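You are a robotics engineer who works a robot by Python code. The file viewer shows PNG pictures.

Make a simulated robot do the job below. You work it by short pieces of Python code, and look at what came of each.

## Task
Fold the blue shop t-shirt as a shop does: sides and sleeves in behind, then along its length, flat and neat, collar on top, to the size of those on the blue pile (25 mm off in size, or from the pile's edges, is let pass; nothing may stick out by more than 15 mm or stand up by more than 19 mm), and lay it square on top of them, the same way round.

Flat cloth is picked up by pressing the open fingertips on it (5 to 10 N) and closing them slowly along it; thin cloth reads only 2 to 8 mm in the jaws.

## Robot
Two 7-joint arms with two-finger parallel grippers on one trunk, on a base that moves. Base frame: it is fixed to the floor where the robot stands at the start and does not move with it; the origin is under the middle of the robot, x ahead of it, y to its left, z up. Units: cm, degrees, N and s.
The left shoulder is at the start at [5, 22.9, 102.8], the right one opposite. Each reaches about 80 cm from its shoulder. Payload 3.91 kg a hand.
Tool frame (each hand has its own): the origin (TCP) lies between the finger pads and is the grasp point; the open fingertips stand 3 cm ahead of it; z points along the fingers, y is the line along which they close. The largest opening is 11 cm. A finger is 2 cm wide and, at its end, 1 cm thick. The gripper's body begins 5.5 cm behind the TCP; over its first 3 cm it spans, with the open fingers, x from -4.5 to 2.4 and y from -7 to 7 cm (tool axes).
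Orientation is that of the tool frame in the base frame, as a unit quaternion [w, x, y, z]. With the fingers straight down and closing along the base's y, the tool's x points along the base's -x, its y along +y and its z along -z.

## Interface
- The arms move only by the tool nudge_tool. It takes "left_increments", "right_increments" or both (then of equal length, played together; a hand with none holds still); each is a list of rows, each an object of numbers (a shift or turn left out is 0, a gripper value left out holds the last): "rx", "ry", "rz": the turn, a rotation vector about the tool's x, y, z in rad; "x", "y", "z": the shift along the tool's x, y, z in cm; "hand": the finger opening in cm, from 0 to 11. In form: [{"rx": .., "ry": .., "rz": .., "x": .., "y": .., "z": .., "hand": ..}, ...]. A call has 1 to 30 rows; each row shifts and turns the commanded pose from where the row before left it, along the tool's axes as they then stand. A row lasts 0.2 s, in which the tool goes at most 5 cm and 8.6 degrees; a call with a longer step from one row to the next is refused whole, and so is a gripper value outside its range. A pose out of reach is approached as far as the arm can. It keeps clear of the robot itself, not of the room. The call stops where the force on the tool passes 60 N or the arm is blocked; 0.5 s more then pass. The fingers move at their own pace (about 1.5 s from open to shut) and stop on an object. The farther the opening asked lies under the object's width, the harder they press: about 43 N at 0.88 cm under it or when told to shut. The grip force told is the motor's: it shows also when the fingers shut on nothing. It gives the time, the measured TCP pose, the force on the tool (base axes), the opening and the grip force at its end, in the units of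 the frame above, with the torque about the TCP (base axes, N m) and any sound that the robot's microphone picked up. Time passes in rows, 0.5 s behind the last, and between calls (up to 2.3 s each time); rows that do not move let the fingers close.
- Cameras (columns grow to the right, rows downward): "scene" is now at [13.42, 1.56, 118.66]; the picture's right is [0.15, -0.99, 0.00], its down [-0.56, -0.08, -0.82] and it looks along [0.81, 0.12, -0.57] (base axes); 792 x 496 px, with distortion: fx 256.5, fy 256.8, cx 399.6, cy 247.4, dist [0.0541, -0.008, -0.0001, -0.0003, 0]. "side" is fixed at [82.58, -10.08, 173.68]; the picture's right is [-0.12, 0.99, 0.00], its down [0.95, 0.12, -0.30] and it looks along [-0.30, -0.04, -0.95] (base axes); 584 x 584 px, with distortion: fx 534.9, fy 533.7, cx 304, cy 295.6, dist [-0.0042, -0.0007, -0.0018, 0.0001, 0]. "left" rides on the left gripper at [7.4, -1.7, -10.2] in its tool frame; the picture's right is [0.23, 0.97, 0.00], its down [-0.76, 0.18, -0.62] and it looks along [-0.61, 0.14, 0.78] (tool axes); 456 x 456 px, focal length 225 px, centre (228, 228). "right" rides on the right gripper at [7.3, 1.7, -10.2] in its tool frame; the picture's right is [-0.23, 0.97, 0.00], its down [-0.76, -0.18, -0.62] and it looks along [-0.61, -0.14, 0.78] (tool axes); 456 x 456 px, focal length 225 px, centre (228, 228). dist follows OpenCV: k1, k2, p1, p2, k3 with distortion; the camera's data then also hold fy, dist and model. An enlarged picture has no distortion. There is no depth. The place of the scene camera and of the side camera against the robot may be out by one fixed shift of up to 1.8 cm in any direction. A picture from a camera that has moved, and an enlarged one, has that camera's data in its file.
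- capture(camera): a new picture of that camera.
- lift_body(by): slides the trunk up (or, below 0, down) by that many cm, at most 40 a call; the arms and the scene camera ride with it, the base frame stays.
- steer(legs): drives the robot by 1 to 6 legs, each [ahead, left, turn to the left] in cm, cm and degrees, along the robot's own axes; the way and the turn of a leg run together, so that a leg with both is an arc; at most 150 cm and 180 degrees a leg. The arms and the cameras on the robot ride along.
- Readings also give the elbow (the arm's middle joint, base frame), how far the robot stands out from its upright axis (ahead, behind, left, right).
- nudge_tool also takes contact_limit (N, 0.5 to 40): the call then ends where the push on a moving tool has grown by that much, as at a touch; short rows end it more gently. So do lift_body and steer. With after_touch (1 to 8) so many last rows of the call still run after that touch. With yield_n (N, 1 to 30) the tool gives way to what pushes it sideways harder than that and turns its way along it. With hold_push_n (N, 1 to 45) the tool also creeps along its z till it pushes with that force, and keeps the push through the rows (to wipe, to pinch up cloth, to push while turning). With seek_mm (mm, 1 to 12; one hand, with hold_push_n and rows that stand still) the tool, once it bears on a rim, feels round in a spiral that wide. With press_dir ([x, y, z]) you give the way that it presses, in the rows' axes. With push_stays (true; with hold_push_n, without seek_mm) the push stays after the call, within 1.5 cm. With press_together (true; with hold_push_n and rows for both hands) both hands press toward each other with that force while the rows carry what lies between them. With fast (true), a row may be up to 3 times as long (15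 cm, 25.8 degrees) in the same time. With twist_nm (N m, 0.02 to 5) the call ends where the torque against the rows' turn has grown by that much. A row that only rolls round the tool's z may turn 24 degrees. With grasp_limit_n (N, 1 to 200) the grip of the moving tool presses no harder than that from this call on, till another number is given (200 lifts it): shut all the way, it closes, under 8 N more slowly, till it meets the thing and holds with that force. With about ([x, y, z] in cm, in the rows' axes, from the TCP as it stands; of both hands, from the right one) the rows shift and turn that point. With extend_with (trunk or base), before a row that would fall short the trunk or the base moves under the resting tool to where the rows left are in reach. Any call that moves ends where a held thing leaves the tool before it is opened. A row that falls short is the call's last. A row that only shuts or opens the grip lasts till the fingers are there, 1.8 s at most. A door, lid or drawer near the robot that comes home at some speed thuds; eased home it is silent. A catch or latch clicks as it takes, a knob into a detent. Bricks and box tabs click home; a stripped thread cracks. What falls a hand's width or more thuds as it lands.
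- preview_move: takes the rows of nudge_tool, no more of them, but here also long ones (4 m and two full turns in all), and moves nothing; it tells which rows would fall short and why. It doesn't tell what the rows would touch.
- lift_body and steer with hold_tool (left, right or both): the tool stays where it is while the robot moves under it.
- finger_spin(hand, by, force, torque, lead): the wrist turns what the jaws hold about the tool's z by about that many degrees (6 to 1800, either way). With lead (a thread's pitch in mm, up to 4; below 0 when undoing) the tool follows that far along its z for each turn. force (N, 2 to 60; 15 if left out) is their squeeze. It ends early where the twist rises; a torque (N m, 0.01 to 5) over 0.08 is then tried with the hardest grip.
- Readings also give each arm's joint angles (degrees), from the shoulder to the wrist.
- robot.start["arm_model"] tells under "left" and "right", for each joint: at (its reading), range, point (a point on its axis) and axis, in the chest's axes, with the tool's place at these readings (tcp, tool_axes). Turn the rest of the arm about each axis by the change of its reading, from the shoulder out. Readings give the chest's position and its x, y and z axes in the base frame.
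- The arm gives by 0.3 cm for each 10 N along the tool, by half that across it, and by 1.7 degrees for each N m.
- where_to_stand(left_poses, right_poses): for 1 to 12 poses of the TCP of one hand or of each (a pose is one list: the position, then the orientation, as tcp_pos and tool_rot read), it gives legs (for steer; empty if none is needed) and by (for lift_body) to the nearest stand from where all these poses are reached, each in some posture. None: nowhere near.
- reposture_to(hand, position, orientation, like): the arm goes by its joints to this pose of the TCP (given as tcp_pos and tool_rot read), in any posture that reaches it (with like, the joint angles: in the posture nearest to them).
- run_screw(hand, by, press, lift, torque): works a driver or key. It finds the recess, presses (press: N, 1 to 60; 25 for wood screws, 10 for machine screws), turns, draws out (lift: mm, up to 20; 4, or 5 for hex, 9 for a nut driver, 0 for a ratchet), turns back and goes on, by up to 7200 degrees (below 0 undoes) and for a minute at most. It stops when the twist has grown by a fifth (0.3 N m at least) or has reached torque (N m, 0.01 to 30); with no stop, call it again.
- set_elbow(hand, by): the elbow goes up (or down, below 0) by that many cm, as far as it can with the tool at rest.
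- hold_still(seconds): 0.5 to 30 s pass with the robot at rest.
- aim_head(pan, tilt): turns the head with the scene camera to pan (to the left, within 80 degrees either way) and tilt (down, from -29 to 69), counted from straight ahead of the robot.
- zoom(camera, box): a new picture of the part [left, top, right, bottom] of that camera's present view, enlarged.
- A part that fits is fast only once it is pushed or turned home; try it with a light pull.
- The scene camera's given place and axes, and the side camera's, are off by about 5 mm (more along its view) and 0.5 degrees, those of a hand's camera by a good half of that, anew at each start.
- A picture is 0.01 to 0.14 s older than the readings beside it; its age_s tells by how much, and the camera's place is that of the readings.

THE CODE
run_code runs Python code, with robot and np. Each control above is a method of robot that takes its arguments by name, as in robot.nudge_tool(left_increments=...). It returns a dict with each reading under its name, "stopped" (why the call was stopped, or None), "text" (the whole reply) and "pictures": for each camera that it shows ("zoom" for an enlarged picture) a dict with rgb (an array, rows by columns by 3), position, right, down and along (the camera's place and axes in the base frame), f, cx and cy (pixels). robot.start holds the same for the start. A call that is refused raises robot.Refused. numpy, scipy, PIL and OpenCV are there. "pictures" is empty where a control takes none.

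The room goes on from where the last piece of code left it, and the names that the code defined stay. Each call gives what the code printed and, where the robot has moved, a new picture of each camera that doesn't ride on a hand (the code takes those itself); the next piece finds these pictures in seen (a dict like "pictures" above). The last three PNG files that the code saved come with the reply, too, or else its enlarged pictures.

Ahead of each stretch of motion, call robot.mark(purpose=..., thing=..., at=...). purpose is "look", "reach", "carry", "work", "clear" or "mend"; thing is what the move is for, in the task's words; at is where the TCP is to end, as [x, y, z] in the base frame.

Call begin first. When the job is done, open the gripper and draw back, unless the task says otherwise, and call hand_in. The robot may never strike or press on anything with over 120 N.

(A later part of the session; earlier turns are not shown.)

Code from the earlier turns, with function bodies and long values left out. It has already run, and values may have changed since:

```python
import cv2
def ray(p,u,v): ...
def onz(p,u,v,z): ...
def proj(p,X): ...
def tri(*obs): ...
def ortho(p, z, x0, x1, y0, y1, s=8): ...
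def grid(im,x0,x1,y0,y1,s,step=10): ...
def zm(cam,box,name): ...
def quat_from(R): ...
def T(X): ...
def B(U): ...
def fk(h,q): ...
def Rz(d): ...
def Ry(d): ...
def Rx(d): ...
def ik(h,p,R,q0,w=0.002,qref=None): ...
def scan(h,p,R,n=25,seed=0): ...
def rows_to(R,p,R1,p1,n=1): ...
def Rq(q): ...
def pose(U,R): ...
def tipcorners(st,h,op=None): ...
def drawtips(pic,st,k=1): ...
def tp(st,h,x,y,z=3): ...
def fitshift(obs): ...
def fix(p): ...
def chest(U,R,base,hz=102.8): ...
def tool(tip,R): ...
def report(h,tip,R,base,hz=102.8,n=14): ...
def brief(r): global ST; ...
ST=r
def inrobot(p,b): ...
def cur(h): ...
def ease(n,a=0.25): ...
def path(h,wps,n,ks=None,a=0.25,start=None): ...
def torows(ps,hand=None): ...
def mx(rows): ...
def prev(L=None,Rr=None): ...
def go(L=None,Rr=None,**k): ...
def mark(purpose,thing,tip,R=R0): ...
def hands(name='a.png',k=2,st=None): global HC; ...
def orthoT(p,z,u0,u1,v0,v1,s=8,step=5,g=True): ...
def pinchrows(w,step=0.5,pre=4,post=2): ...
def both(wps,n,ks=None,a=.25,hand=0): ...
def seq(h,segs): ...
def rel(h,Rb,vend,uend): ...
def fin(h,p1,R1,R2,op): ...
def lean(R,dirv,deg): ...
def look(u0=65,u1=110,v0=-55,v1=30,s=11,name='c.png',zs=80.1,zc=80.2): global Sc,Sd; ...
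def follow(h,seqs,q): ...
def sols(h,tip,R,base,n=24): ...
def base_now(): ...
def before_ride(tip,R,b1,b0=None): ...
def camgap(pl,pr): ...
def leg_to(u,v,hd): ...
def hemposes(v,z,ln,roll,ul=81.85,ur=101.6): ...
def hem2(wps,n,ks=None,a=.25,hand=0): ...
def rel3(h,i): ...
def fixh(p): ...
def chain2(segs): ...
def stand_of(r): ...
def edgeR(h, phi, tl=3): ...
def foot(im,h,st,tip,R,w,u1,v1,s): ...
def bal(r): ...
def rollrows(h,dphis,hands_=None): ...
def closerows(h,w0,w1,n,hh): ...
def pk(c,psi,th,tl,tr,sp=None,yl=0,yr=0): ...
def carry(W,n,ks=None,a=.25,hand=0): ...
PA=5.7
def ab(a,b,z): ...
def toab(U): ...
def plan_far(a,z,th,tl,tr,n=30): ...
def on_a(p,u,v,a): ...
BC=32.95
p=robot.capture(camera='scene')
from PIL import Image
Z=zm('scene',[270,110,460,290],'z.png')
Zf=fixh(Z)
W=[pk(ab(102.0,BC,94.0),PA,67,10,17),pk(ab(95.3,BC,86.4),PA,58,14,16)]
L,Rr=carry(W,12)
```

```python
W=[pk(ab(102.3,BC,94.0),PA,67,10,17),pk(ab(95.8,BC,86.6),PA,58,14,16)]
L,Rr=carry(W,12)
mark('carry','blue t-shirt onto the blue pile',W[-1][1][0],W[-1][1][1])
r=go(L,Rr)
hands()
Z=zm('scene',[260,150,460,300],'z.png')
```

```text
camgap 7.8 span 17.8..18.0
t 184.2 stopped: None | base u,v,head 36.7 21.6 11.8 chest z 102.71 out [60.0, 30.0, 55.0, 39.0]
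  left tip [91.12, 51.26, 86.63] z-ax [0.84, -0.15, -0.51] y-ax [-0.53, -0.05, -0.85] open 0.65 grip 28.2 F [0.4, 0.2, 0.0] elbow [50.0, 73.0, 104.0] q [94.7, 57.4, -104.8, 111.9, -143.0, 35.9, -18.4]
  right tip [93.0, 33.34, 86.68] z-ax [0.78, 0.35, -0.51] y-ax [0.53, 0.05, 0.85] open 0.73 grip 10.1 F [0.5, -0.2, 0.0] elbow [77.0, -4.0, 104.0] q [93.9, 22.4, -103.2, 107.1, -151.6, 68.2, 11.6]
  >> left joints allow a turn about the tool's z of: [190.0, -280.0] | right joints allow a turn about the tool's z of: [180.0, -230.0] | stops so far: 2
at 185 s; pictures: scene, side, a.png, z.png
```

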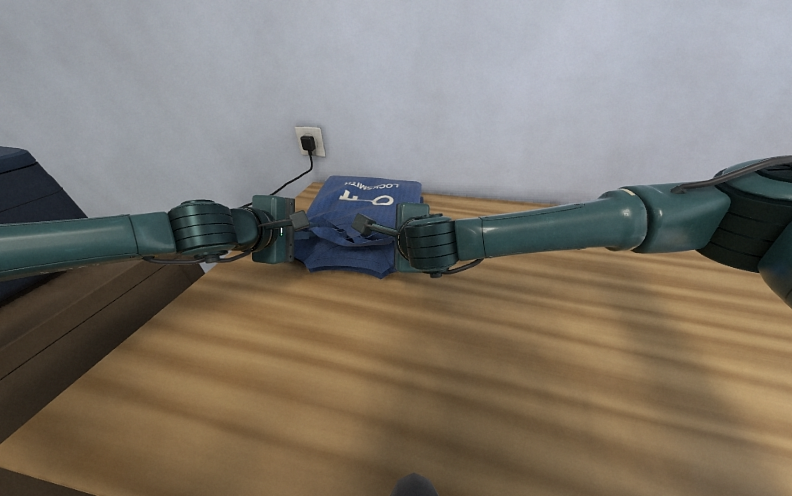

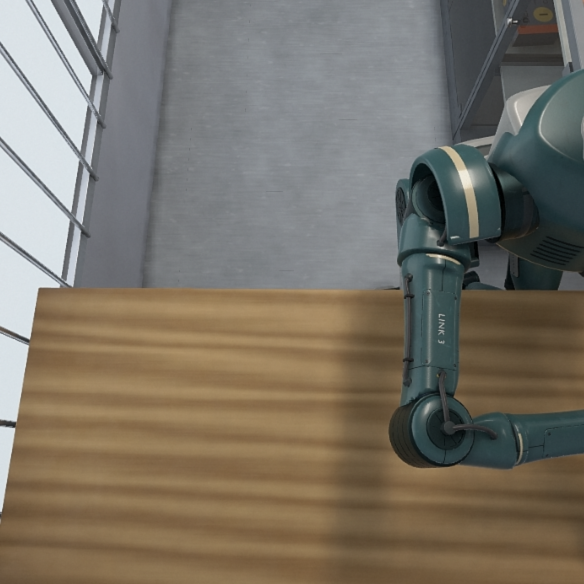

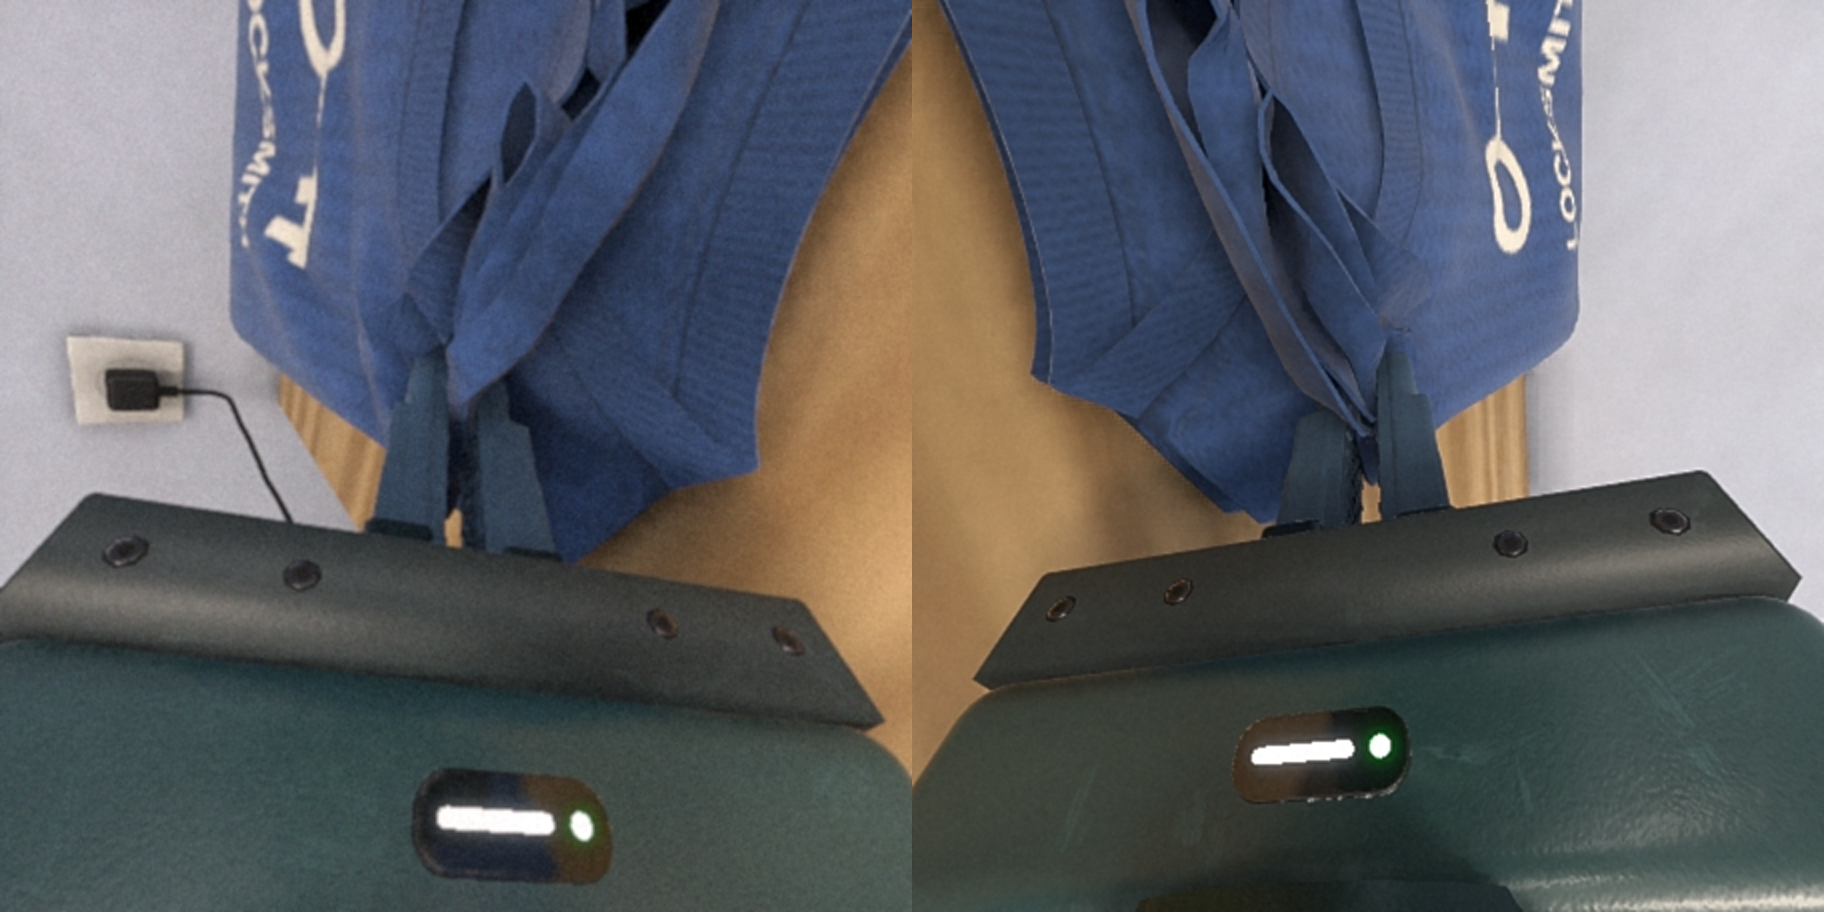

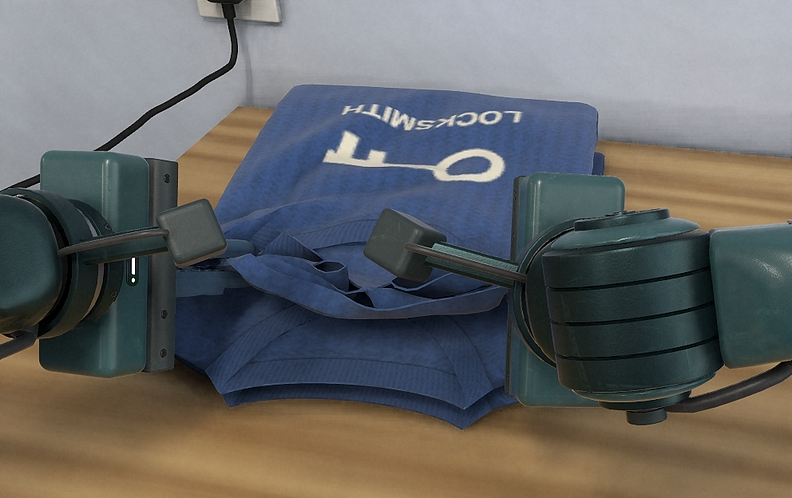

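```python
Zf=fixh(Z)
def tri2(obs):
    A=np.zeros((3,3));b=np.zeros(3);rs=[]
    for p,x,y in obs:
        o,d=ray(p,x,y);d=d/np.linalg.norm(d);M=np.eye(3)-np.outer(d,d);A+=M;b+=M@o;rs.append((o,M))
    X=np.linalg.solve(A,b)
    return np.round(toab(T(X)),1).tolist(),[round(float(np.linalg.norm(M@(X-o))),2) for o,M in rs]
Lc,Rc=HC['left'],HC['right']
print('farL',tri2([(Zf,293,86),(Lc,232/2,322/2)]))
print('farR',tri2([(Zf,592,106),(Rc,(1578-912)/2,325/2)]))
print('key end',tri2([(Zf,323,162),(Lc,304/2,266/2)]))
print('ring',tri2([(Zf,504,168),(Rc,(1514-912)/2,253/2)]))
print('H',tri2([(Zf,343,112),(Lc,246/2,246/2)]))
print('L',tri2([(Zf,522,112),(Rc,(1576-912)/2,246/2)]))
print('pile ctL',tri2([(Zf,221,393),(Lc,757/2,470/2)]))
print('pile ctR',tri2([(Zf,466,409),(Rc,(1048-912)/2,380/2)]))
Z2=zm('scene',[310,165,440,225],'z2.png')
ZL=zm('left',[90,0,250,230],'zl.png');ZR=zm('right',[210,0,370,230],'zr.png')
```

```text
farL ([117.5, 45.6, 89.2], [0.08, 0.08])
farR ([119.4, 20.8, 87.7], [0.09, 0.09])
key end ([106.8, 40.2, 88.1], [0.14, 0.14])
ring ([107.7, 26.7, 87.7], [0.06, 0.06])
H ([113.0, 40.3, 89.3], [0.14, 0.14])
L ([115.2, 26.2, 88.8], [0.11, 0.11])
pile ctL ([88.1, 41.7, 81.9], [0.12, 0.12])
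pile ctR ([88.9, 26.7, 81.3], [0.06, 0.06])
at 185 s; pictures: z2.png, zl.png, zr.png
```

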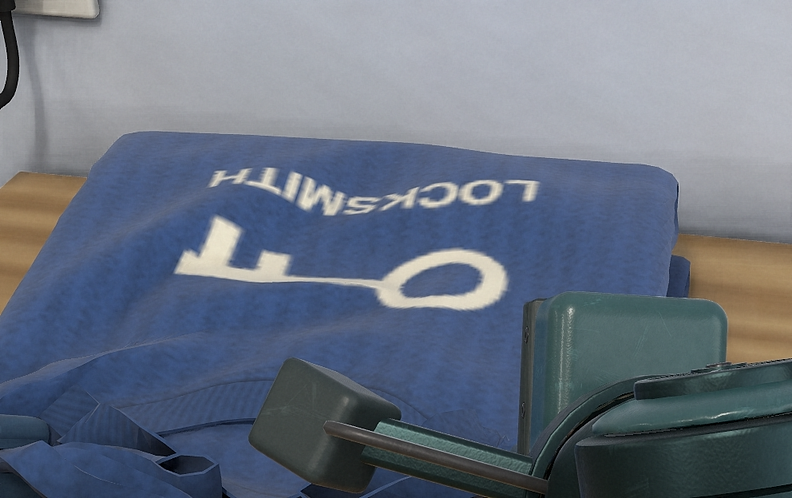

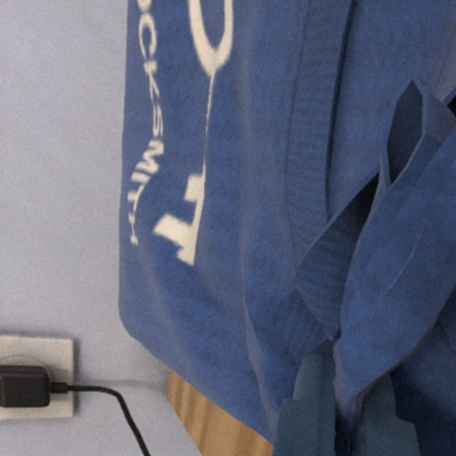

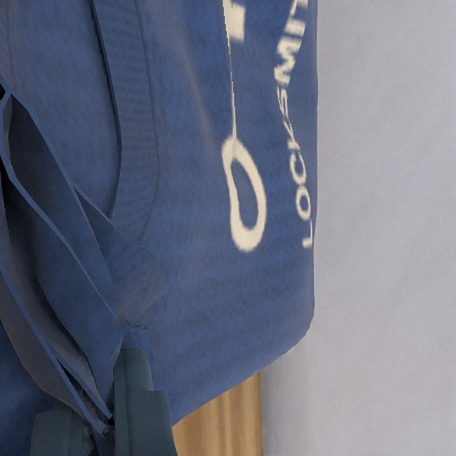

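```python
Sc=fixh(robot.capture(camera='scene')['pictures']['scene'])
for nm,(x,y) in dict(keyend=(334.5,217),ring=(389,219),H=(338,205),L=(395,209),collar_out=(352,241),collar_in=(351,247)).items():
    print('pile',nm,[np.round(toab(T(onz(Sc,x,y,z))),1).tolist() for z in (82.5,83.5,84.4)])
print('pile ctR top',tri2([(Zf,466,409),(Rc,(1050-912)/2,382/2)]),'low',tri2([(Zf,464,429),(Rc,(1032-912)/2,373/2)]))
print('pile ctL top',tri2([(Zf,221,393),(Lc,757/2,470/2)]),'low',tri2([(Zf,228,406),(Lc,757/2,470/2)]))
print(toab(T(Lc['position'])),toab(T(Rc['position'])),toab(T(Zf['position'])))
Z3=zm('scene',[295,205,405,265],'z3.png')
ZL=zm('left',[150,0,400,250],'zl.png');ZR=zm('right',[50,0,300,250],'zr.png')
im=np.hstack([cv2.resize(x['rgb'],None,fx=2,fy=2,interpolation=cv2.INTER_CUBIC) for x in (ZL,ZR)]).astype(float)
Image.fromarray(np.clip(im*1.6,0,255).astype(np.uint8)).save('b.png')
Image.fromarray(np.clip(cv2.resize(Z3['rgb'],None,fx=2,fy=2,interpolation=cv2.INTER_CUBIC)*1.6,0,255).astype(np.uint8)).save('z3.png')
```

```text
pile keyend [[107.2, 42.3, 82.5], [105.6, 41.6, 83.5], [104.2, 41.0, 84.4]]
pile ring [[107.8, 28.0, 82.5], [106.2, 27.7, 83.5], [104.8, 27.5, 84.4]]
pile H [[113.6, 43.3, 82.5], [111.8, 42.6, 83.5], [110.3, 42.0, 84.4]]
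pile L [[113.1, 27.0, 82.5], [111.4, 26.8, 83.5], [109.8, 26.6, 84.4]]
pile collar_out [[97.4, 35.1, 82.5], [96.1, 34.6, 83.5], [94.9, 34.2, 84.4]]
pile collar_in [[95.2, 34.8, 82.5], [93.9, 34.3, 83.5], [92.8, 33.9, 84.4]]
pile ctR top ([88.9, 26.7, 81.3], [0.09, 0.09]) low ([89.2, 27.0, 79.2], [0.09, 0.09])
pile ctL top ([88.1, 41.7, 81.9], [0.12, 0.12]) low ([88.6, 42.0, 80.3], [0.03, 0.03])
[84.37 38.08 95.8 ] [84.32 27.41 95.88] [ 51.33  19.13 117.77]
at 185 s; pictures: zr.png, b.png, z3.png
```

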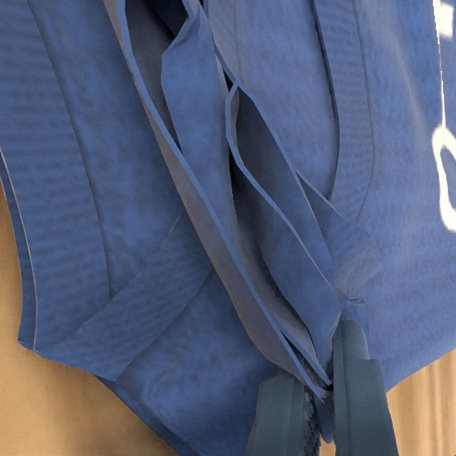

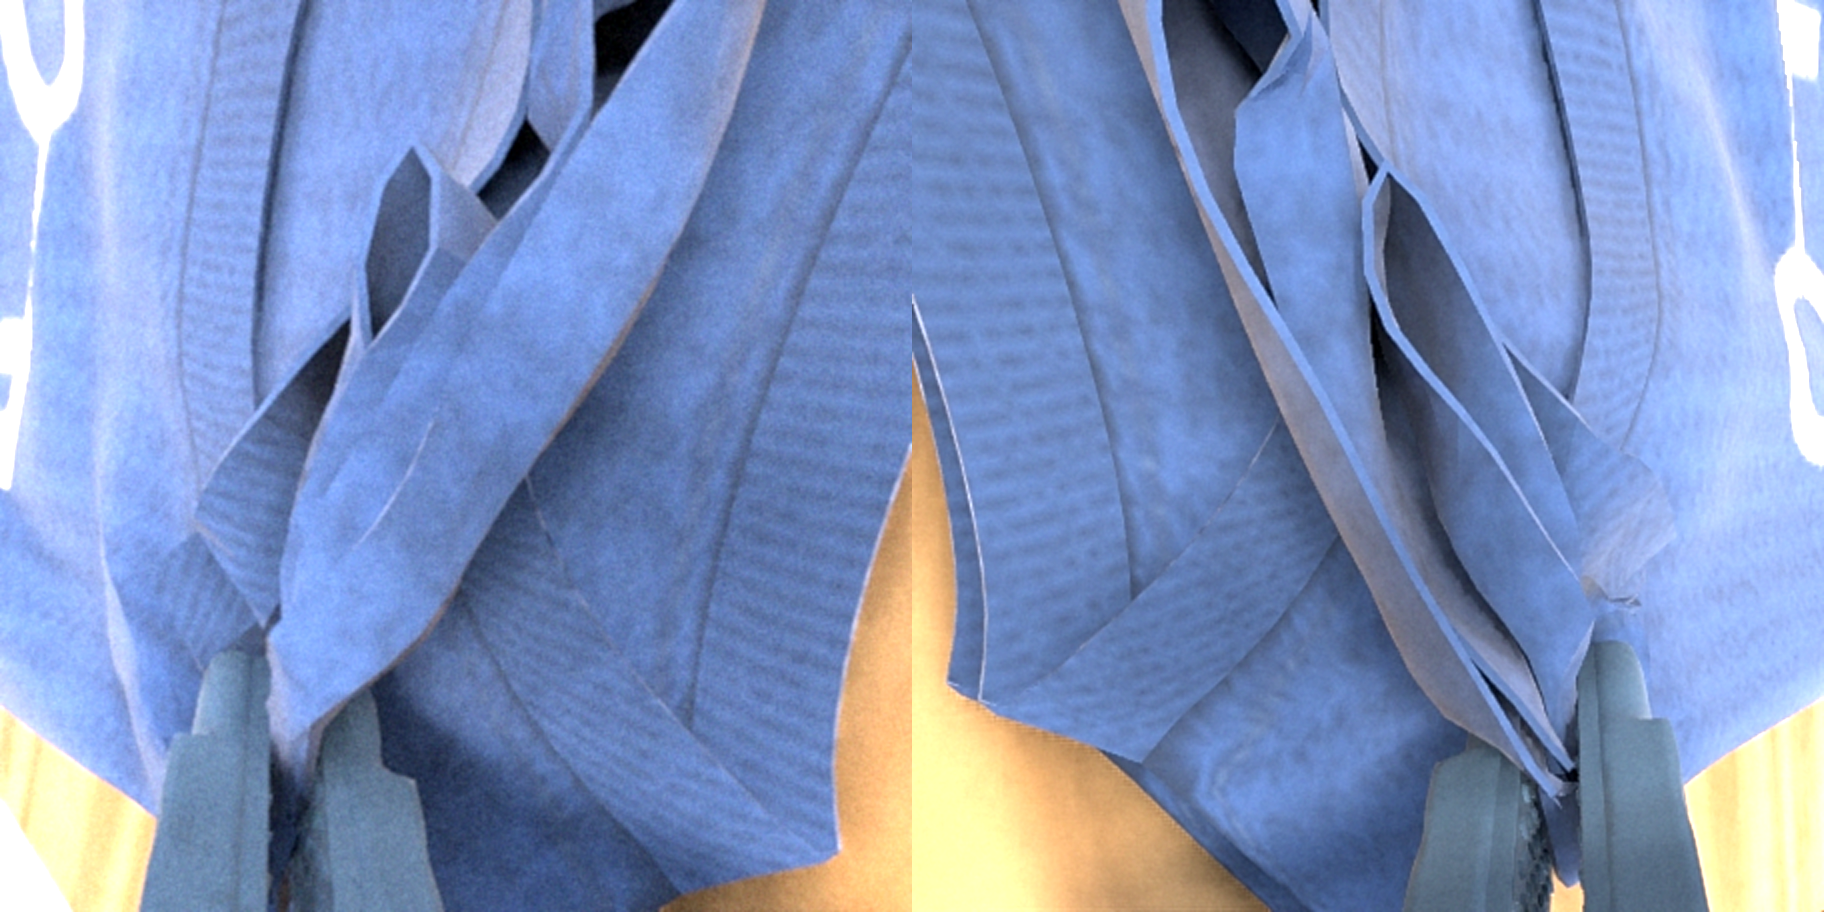

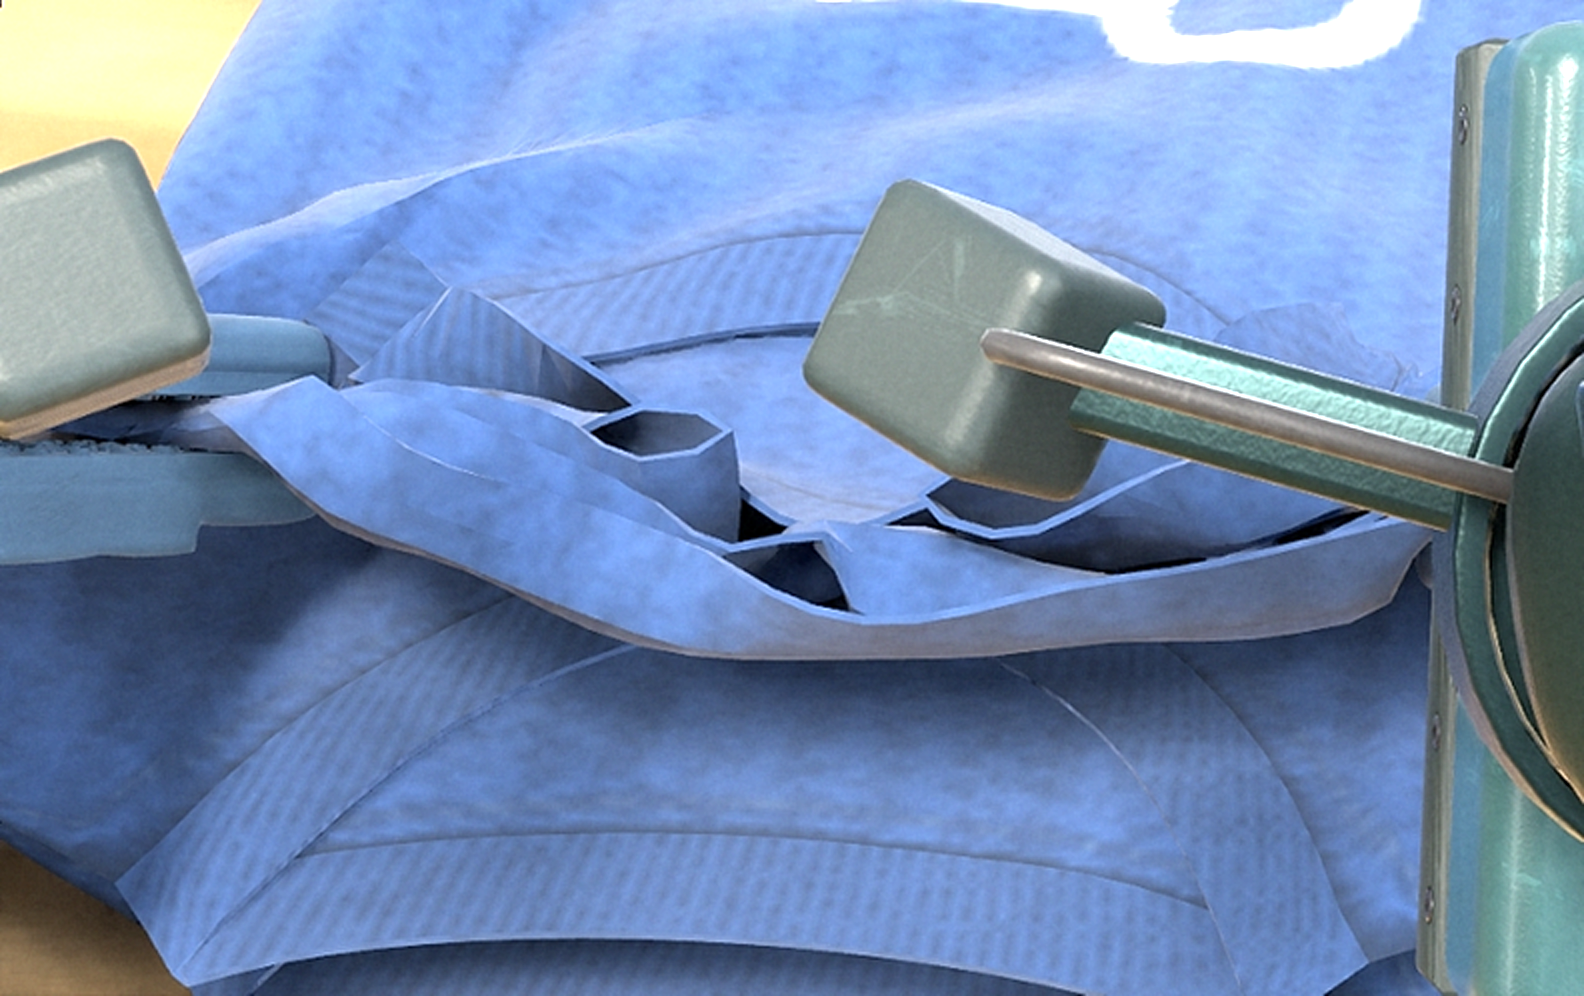

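```python
Z3f=fixh(Z3)
print('hem inner corner L',tri2([(Z3f,730/2,432/2),(ZL,413/2,148/2)]))
print('hem inner corner R',tri2([(Z3f,925/2,497/2),(ZR,(1388-912)/2,170/2)]))
print('collar tip L',tri2([(Z3f,447/2,288/2),(ZL,195/2,520/2)]))
def pab(p,pts):
    return proj(p,np.array([B(ab(*q)) for q in pts]))
from PIL import ImageDraw
ims=[]
for c in ('left','right'):
    p=HC[c];im=Image.fromarray(np.clip(cv2.resize(p['rgb'],None,fx=2,fy=2,interpolation=cv2.INTER_CUBIC)*1.6,0,255).astype(np.uint8));d=ImageDraw.Draw(im)
    for (x,y),col in (((860,620),'red'),((850,658),'yellow'),((800,328),'lime'),((620,640),'cyan')):
        for a in range(88,101):
            q=on_a(Z3f,x/2,y/2,a);uv=pab(p,[q])[0]*2
            d.ellipse([uv[0]-2,uv[1]-2,uv[0]+2,uv[1]+2],fill=col);d.text((uv[0]+3,uv[1]-5),'%d/%.0f'%(a,q[2]),fill=col)
    ims.append(np.array(im))
Image.fromarray(np.hstack(ims)).save('a.png')
```

```text
hem inner corner L ([93.6, 34.6, 88.3], [0.17, 0.17])
hem inner corner R ([97.3, 33.1, 84.4], [0.02, 0.02])
collar tip L ([95.2, 39.2, 89.4], [0.17, 0.17])
at 185 s; pictures: a.png
```

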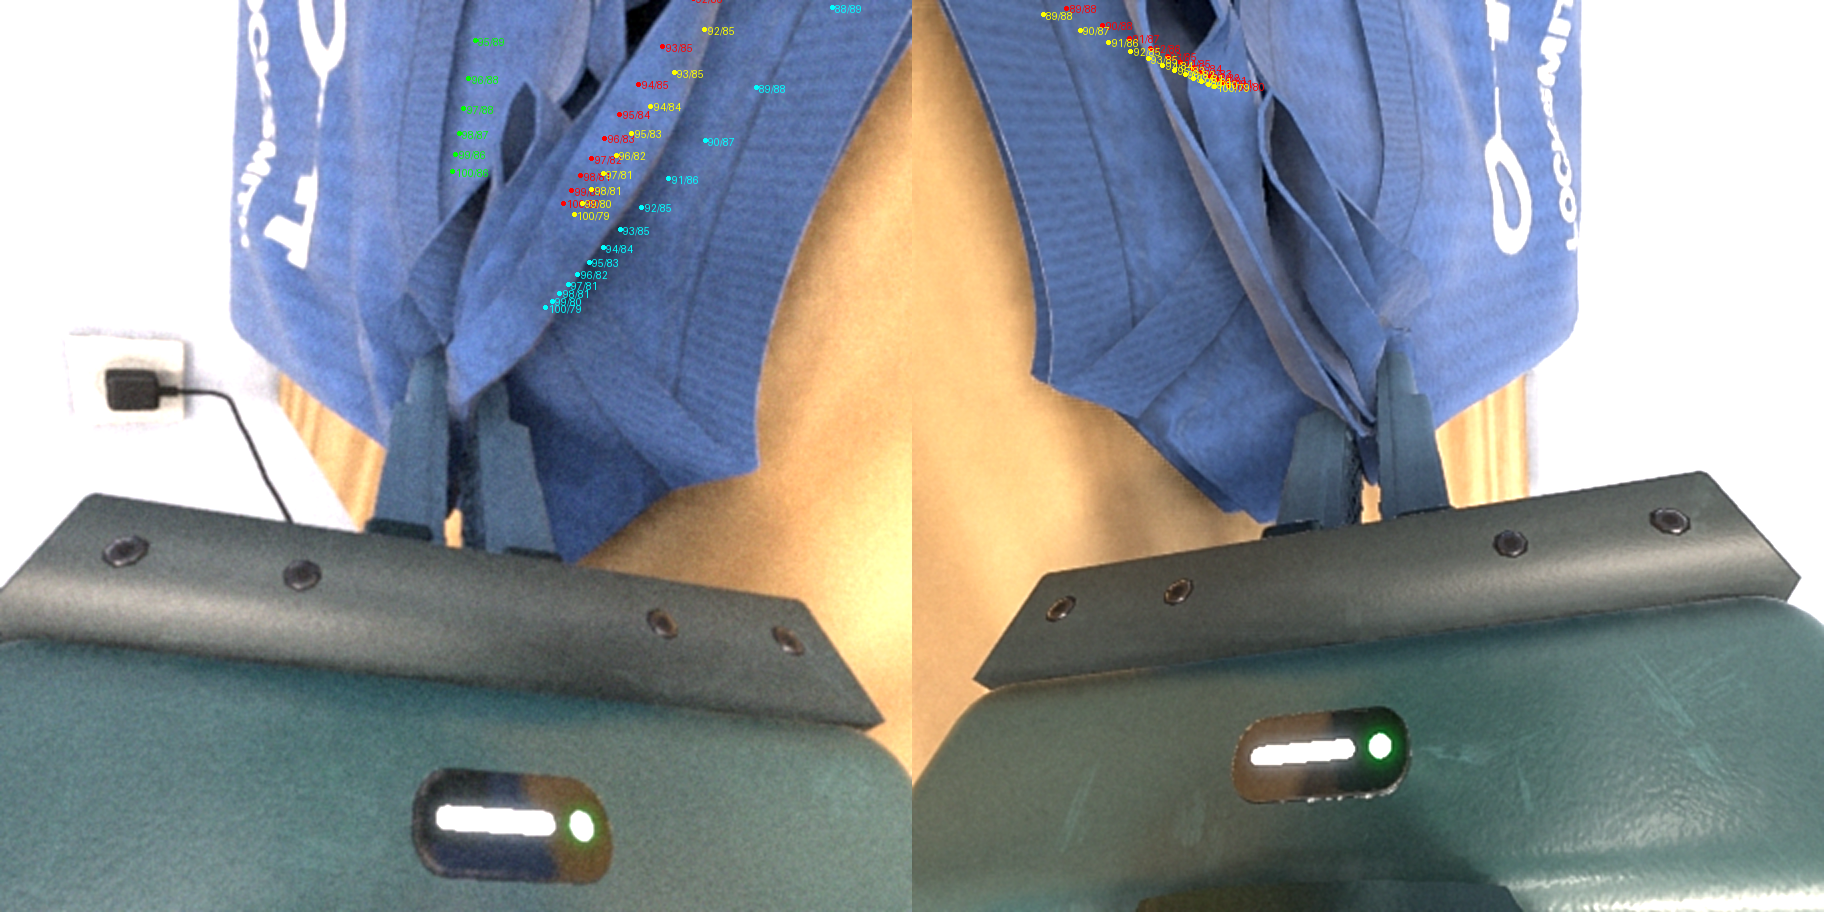

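```python
Zref=zm('scene',[260,150,460,300],'z0.png')
e=pk(ab(92.3,BC,86.6),PA,56,14,16)
L,Rr=carry([e],7,hand=2.0)
L=[{'hand':2.0}]+L;Rr=[{'hand':2.0}]+Rr
L=[{'hand':2.0}]+L;Rr=[{'hand':2.0}]+Rr
t=prev(L,Rr)
if 'every row' in t:
    mark('clear','blue t-shirt, let go and roll out its hem',e[1][0],e[1][1])
    r=go(L,Rr)
    hands()
    Z=zm('scene',[260,150,460,300],'z.png')
```

```text
camgap 9.2 span 18.0..18.0
L 9 (np.float64(0.65), np.float64(0.4))
R 9 (np.float64(0.67), np.float64(0.4))
every row is in reach
t 191.8 stopped: None | base u,v,head 36.7 21.6 11.8 chest z 102.67 out [57.0, 30.0, 56.0, 39.0]
  left tip [87.7, 50.89, 86.57] z-ax [0.83, -0.16, -0.54] y-ax [-0.55, -0.05, -0.83] open 2.05 grip 0.0 F [0.2, -0.1, 0.1] elbow [47.0, 74.0, 104.0] q [96.9, 61.7, -106.4, 118.9, -141.8, 38.4, -18.1]
  right tip [89.42, 33.01, 86.55] z-ax [0.77, 0.35, -0.54] y-ax [0.56, 0.06, 0.83] open 2.03 grip 0.0 F [0.0, -0.6, 0.0] elbow [77.0, -4.0, 104.0] q [94.0, 22.5, -102.3, 113.4, -150.1, 73.7, 13.7]
  >> left joints allow a turn about the tool's z of: [190.0, -280.0] | right joints allow a turn about the tool's z of: [180.0, -230.0] | stops so far: 2
at 192 s; pictures: scene, side, z0.png, a.png, z.png
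```

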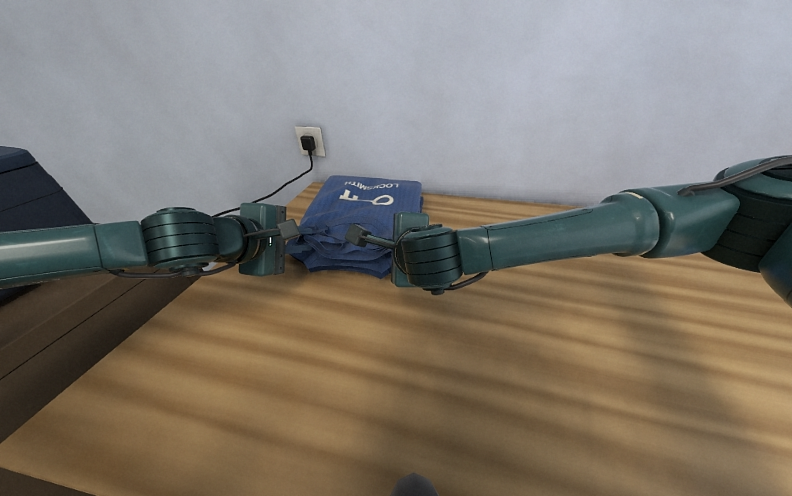

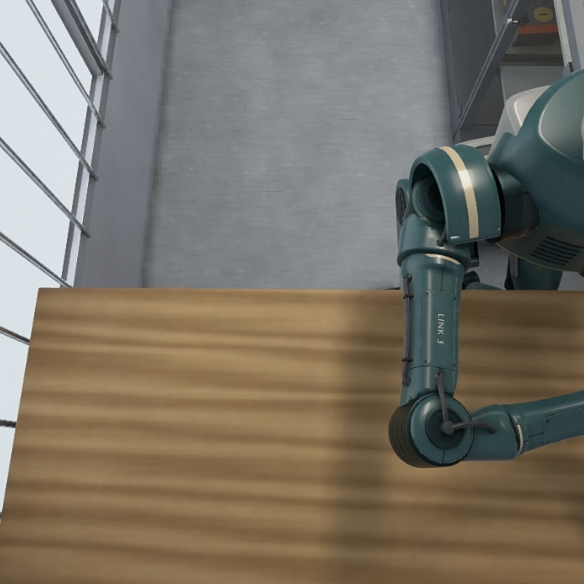

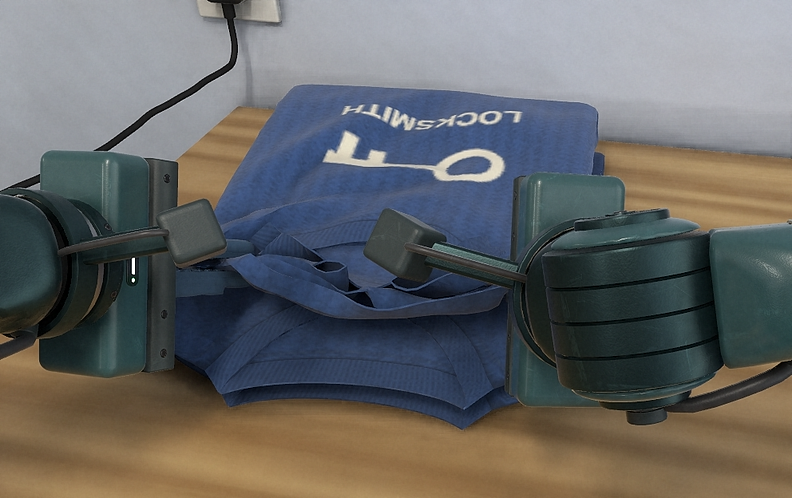

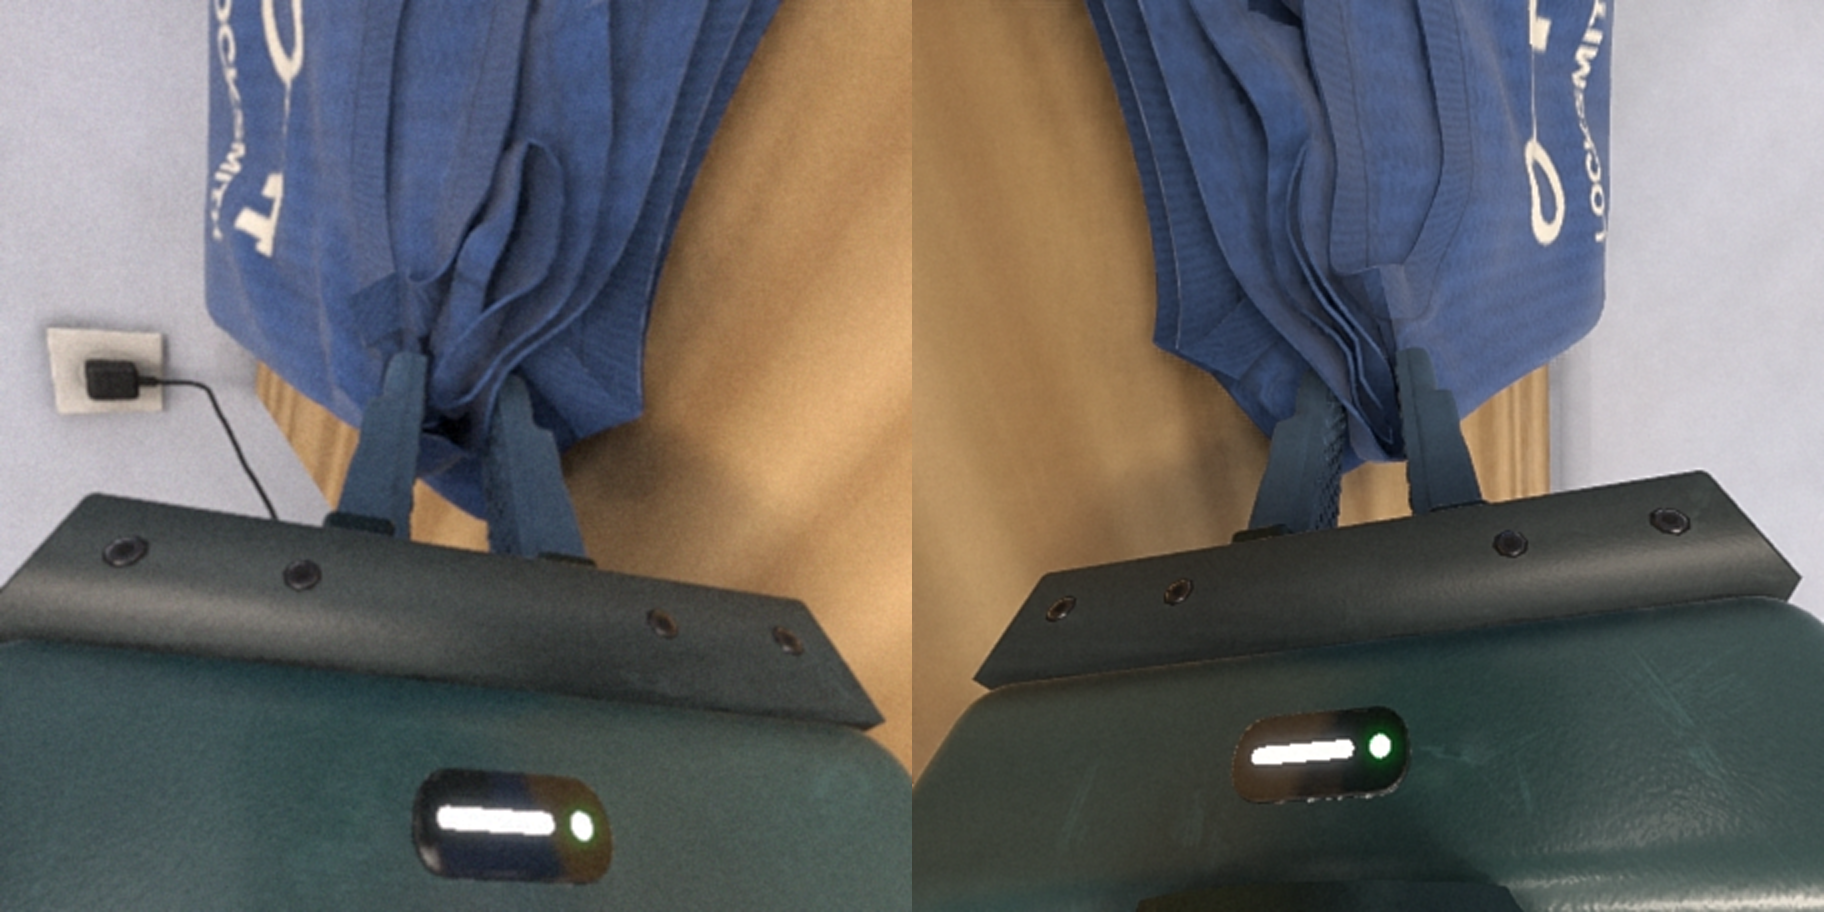

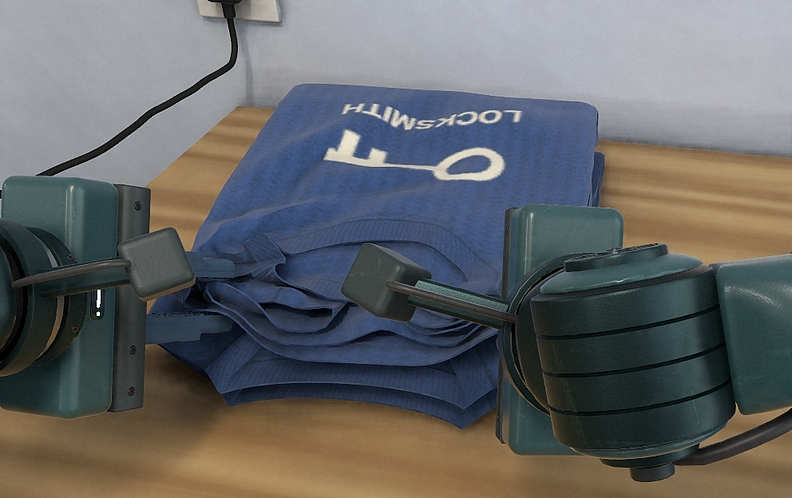

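```python
e1=pk(ab(88.5,BC,86.3),PA,53,14,16);e=pk(ab(86.0,BC,88.0),PA,45,14,16)
L,Rr=carry([e1,e],11,hand=2.0)
t=prev(L,Rr)
if 'every row' in t:
    mark('clear','blue t-shirt, let go and roll out its hem',e[1][0],e[1][1])
    r=go(L,Rr)
    hands()
    Z=zm('scene',[260,150,460,300],'z.png')
```

```text
camgap 9.3 span 18.0..18.0
L 11 (np.float64(0.83), np.float64(2.2))
R 11 (np.float64(0.82), np.float64(2.2))
every row is in reach
t 194.4 stopped: None | base u,v,head 36.7 21.6 11.8 chest z 102.9 out [51.0, 30.0, 57.0, 38.0]
  left tip [81.37, 50.29, 88.02] z-ax [0.71, -0.18, -0.69] y-ax [-0.71, -0.07, -0.71] open 2.05 grip 0.1 F [0.3, -0.0, -0.1] elbow [44.0, 75.0, 106.0] q [105.7, 67.1, -107.2, 127.4, -119.4, 47.7, -28.4]
  right tip [83.19, 32.36, 88.02] z-ax [0.65, 0.34, -0.68] y-ax [0.7, 0.07, 0.71] open 2.03 grip 0.0 F [0.2, -0.3, 0.2] elbow [77.0, -4.0, 106.0] q [96.7, 22.9, -96.2, 120.6, -134.1, 79.3, 14.0]
  >> left joints allow a turn about the tool's z of: [160.0, -210.0] | right joints allow a turn about the tool's z of: [200.0, -240.0] | stops so far: 2
at 194 s; pictures: scene, side, a.png, z.png
```

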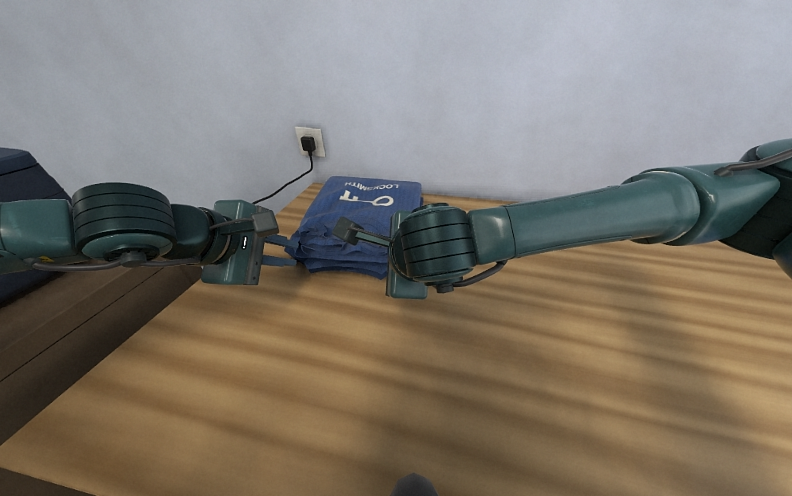

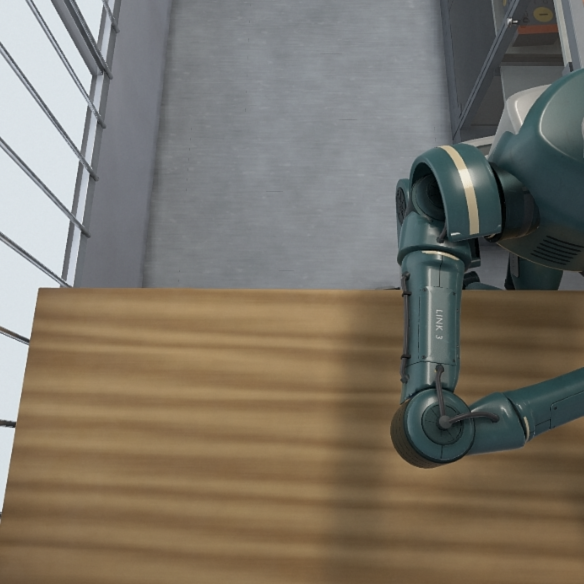

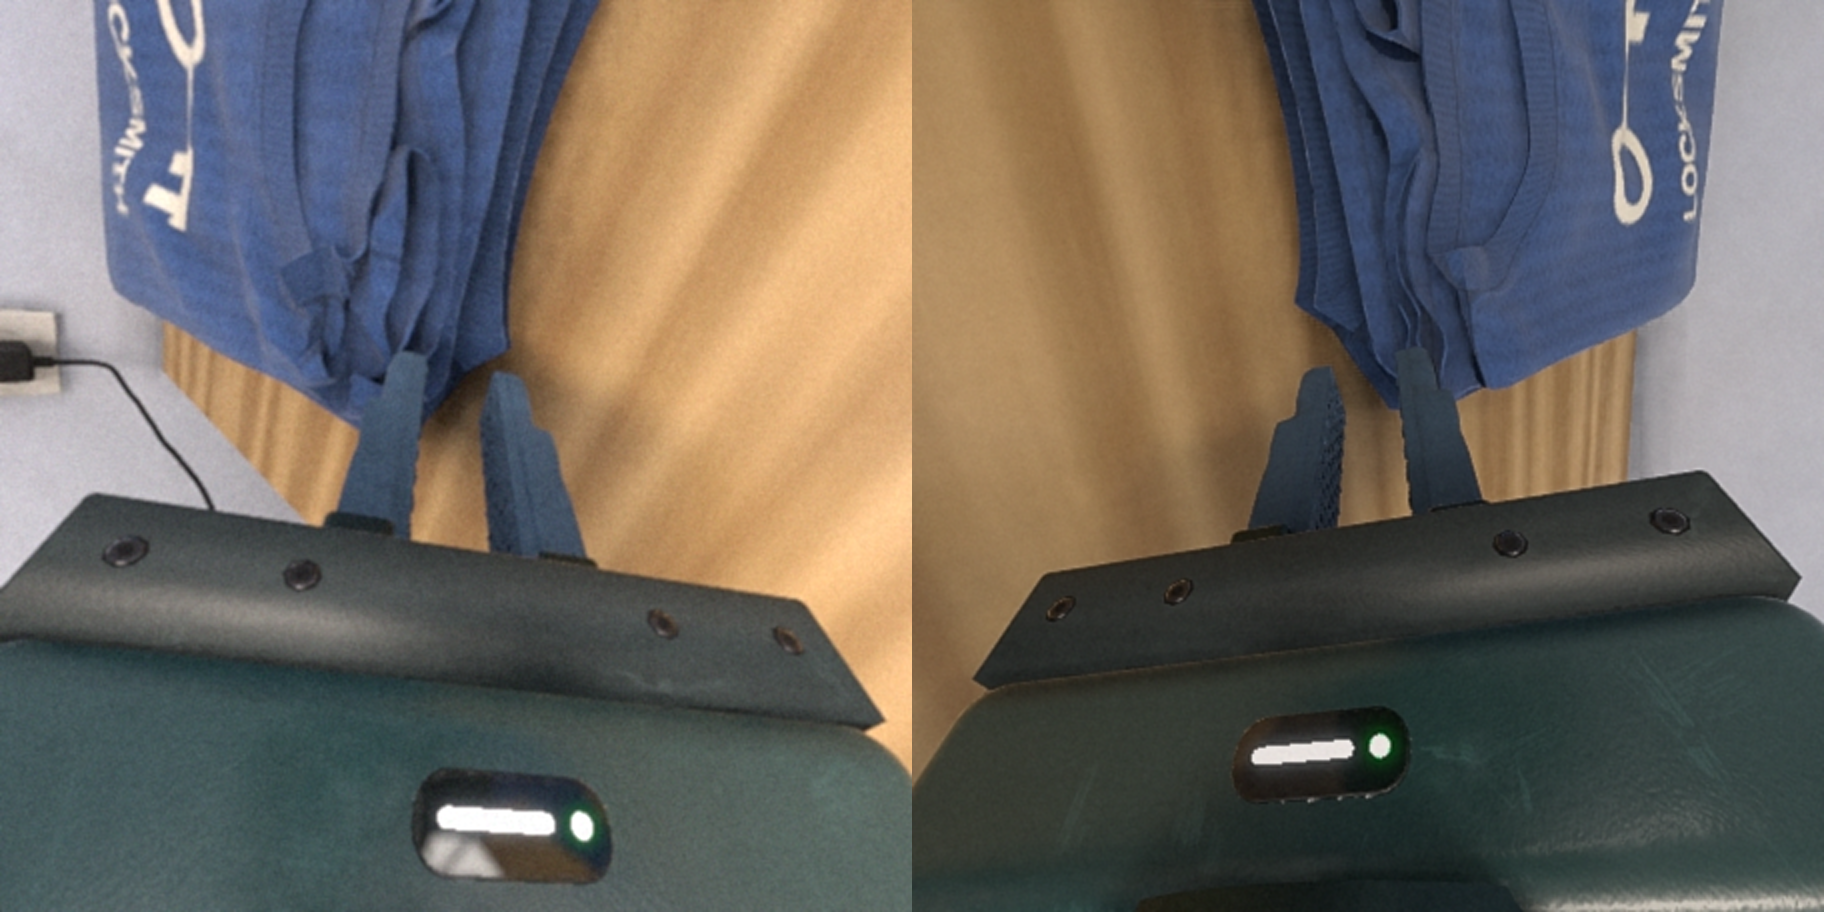

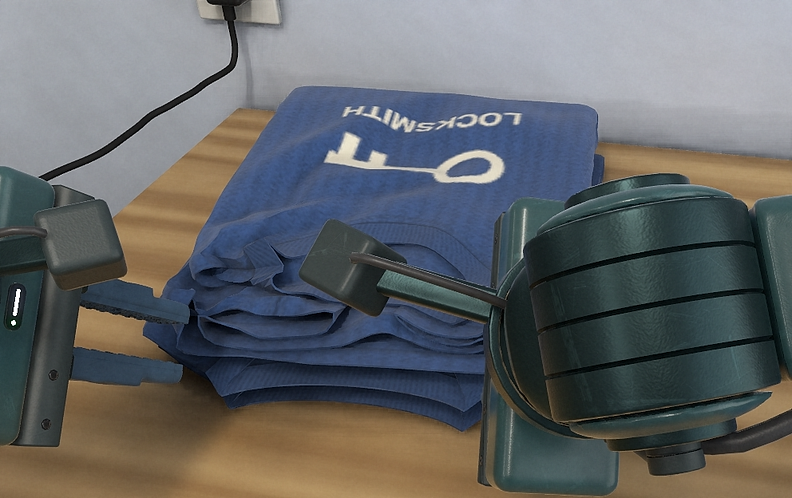

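```python
def bright(x,k=2,g=1.5): return np.clip(cv2.resize(x,None,fx=k,fy=k,interpolation=cv2.INTER_CUBIC).astype(float)*g,0,255).astype(np.uint8)
ZL=zm('left',[100,60,270,230],'zl.png');ZR=zm('right',[170,50,340,220],'zr.png')
Z3=zm('scene',[285,205,375,270],'z3.png');Z3f=fixh(Z3)
Image.fromarray(np.hstack([bright(ZL['rgb']),bright(ZR['rgb'])])).save('b.png')
Image.fromarray(bright(Z3['rgb'])).save('z3.png')
def orthoP(p,z,a0=82,a1=126,b0=15,b1=53,s=20,g=1.5):
    As=np.arange(a1,a0,-1/s);Bs=np.arange(b1,b0,-1/s)
    A,Bb=np.meshgrid(As,Bs,indexing='ij')
    X=B(np.stack([A.ravel(),Bb.ravel(),np.full(A.size,z)],1)@Rz(PA).T)
    uv=proj(p,X).astype(np.float32); uv[((X-p['position'])@p['along'])<1]=-10
    im=cv2.remap(p['rgb'],uv[:,0].reshape(A.shape),uv[:,1].reshape(A.shape),cv2.INTER_CUBIC)
    im=np.clip(im.astype(float)*g,0,255).astype(np.uint8)
    return grid(im,a0,a1,b0,b1,s,5)
Image.fromarray(np.hstack([orthoP(HC['left'],86,a1=112,s=22),orthoP(HC['right'],86,a1=112,s=22)])).save('c.png')
```

```text
at 194 s; pictures: b.png, z3.png, c.png
```

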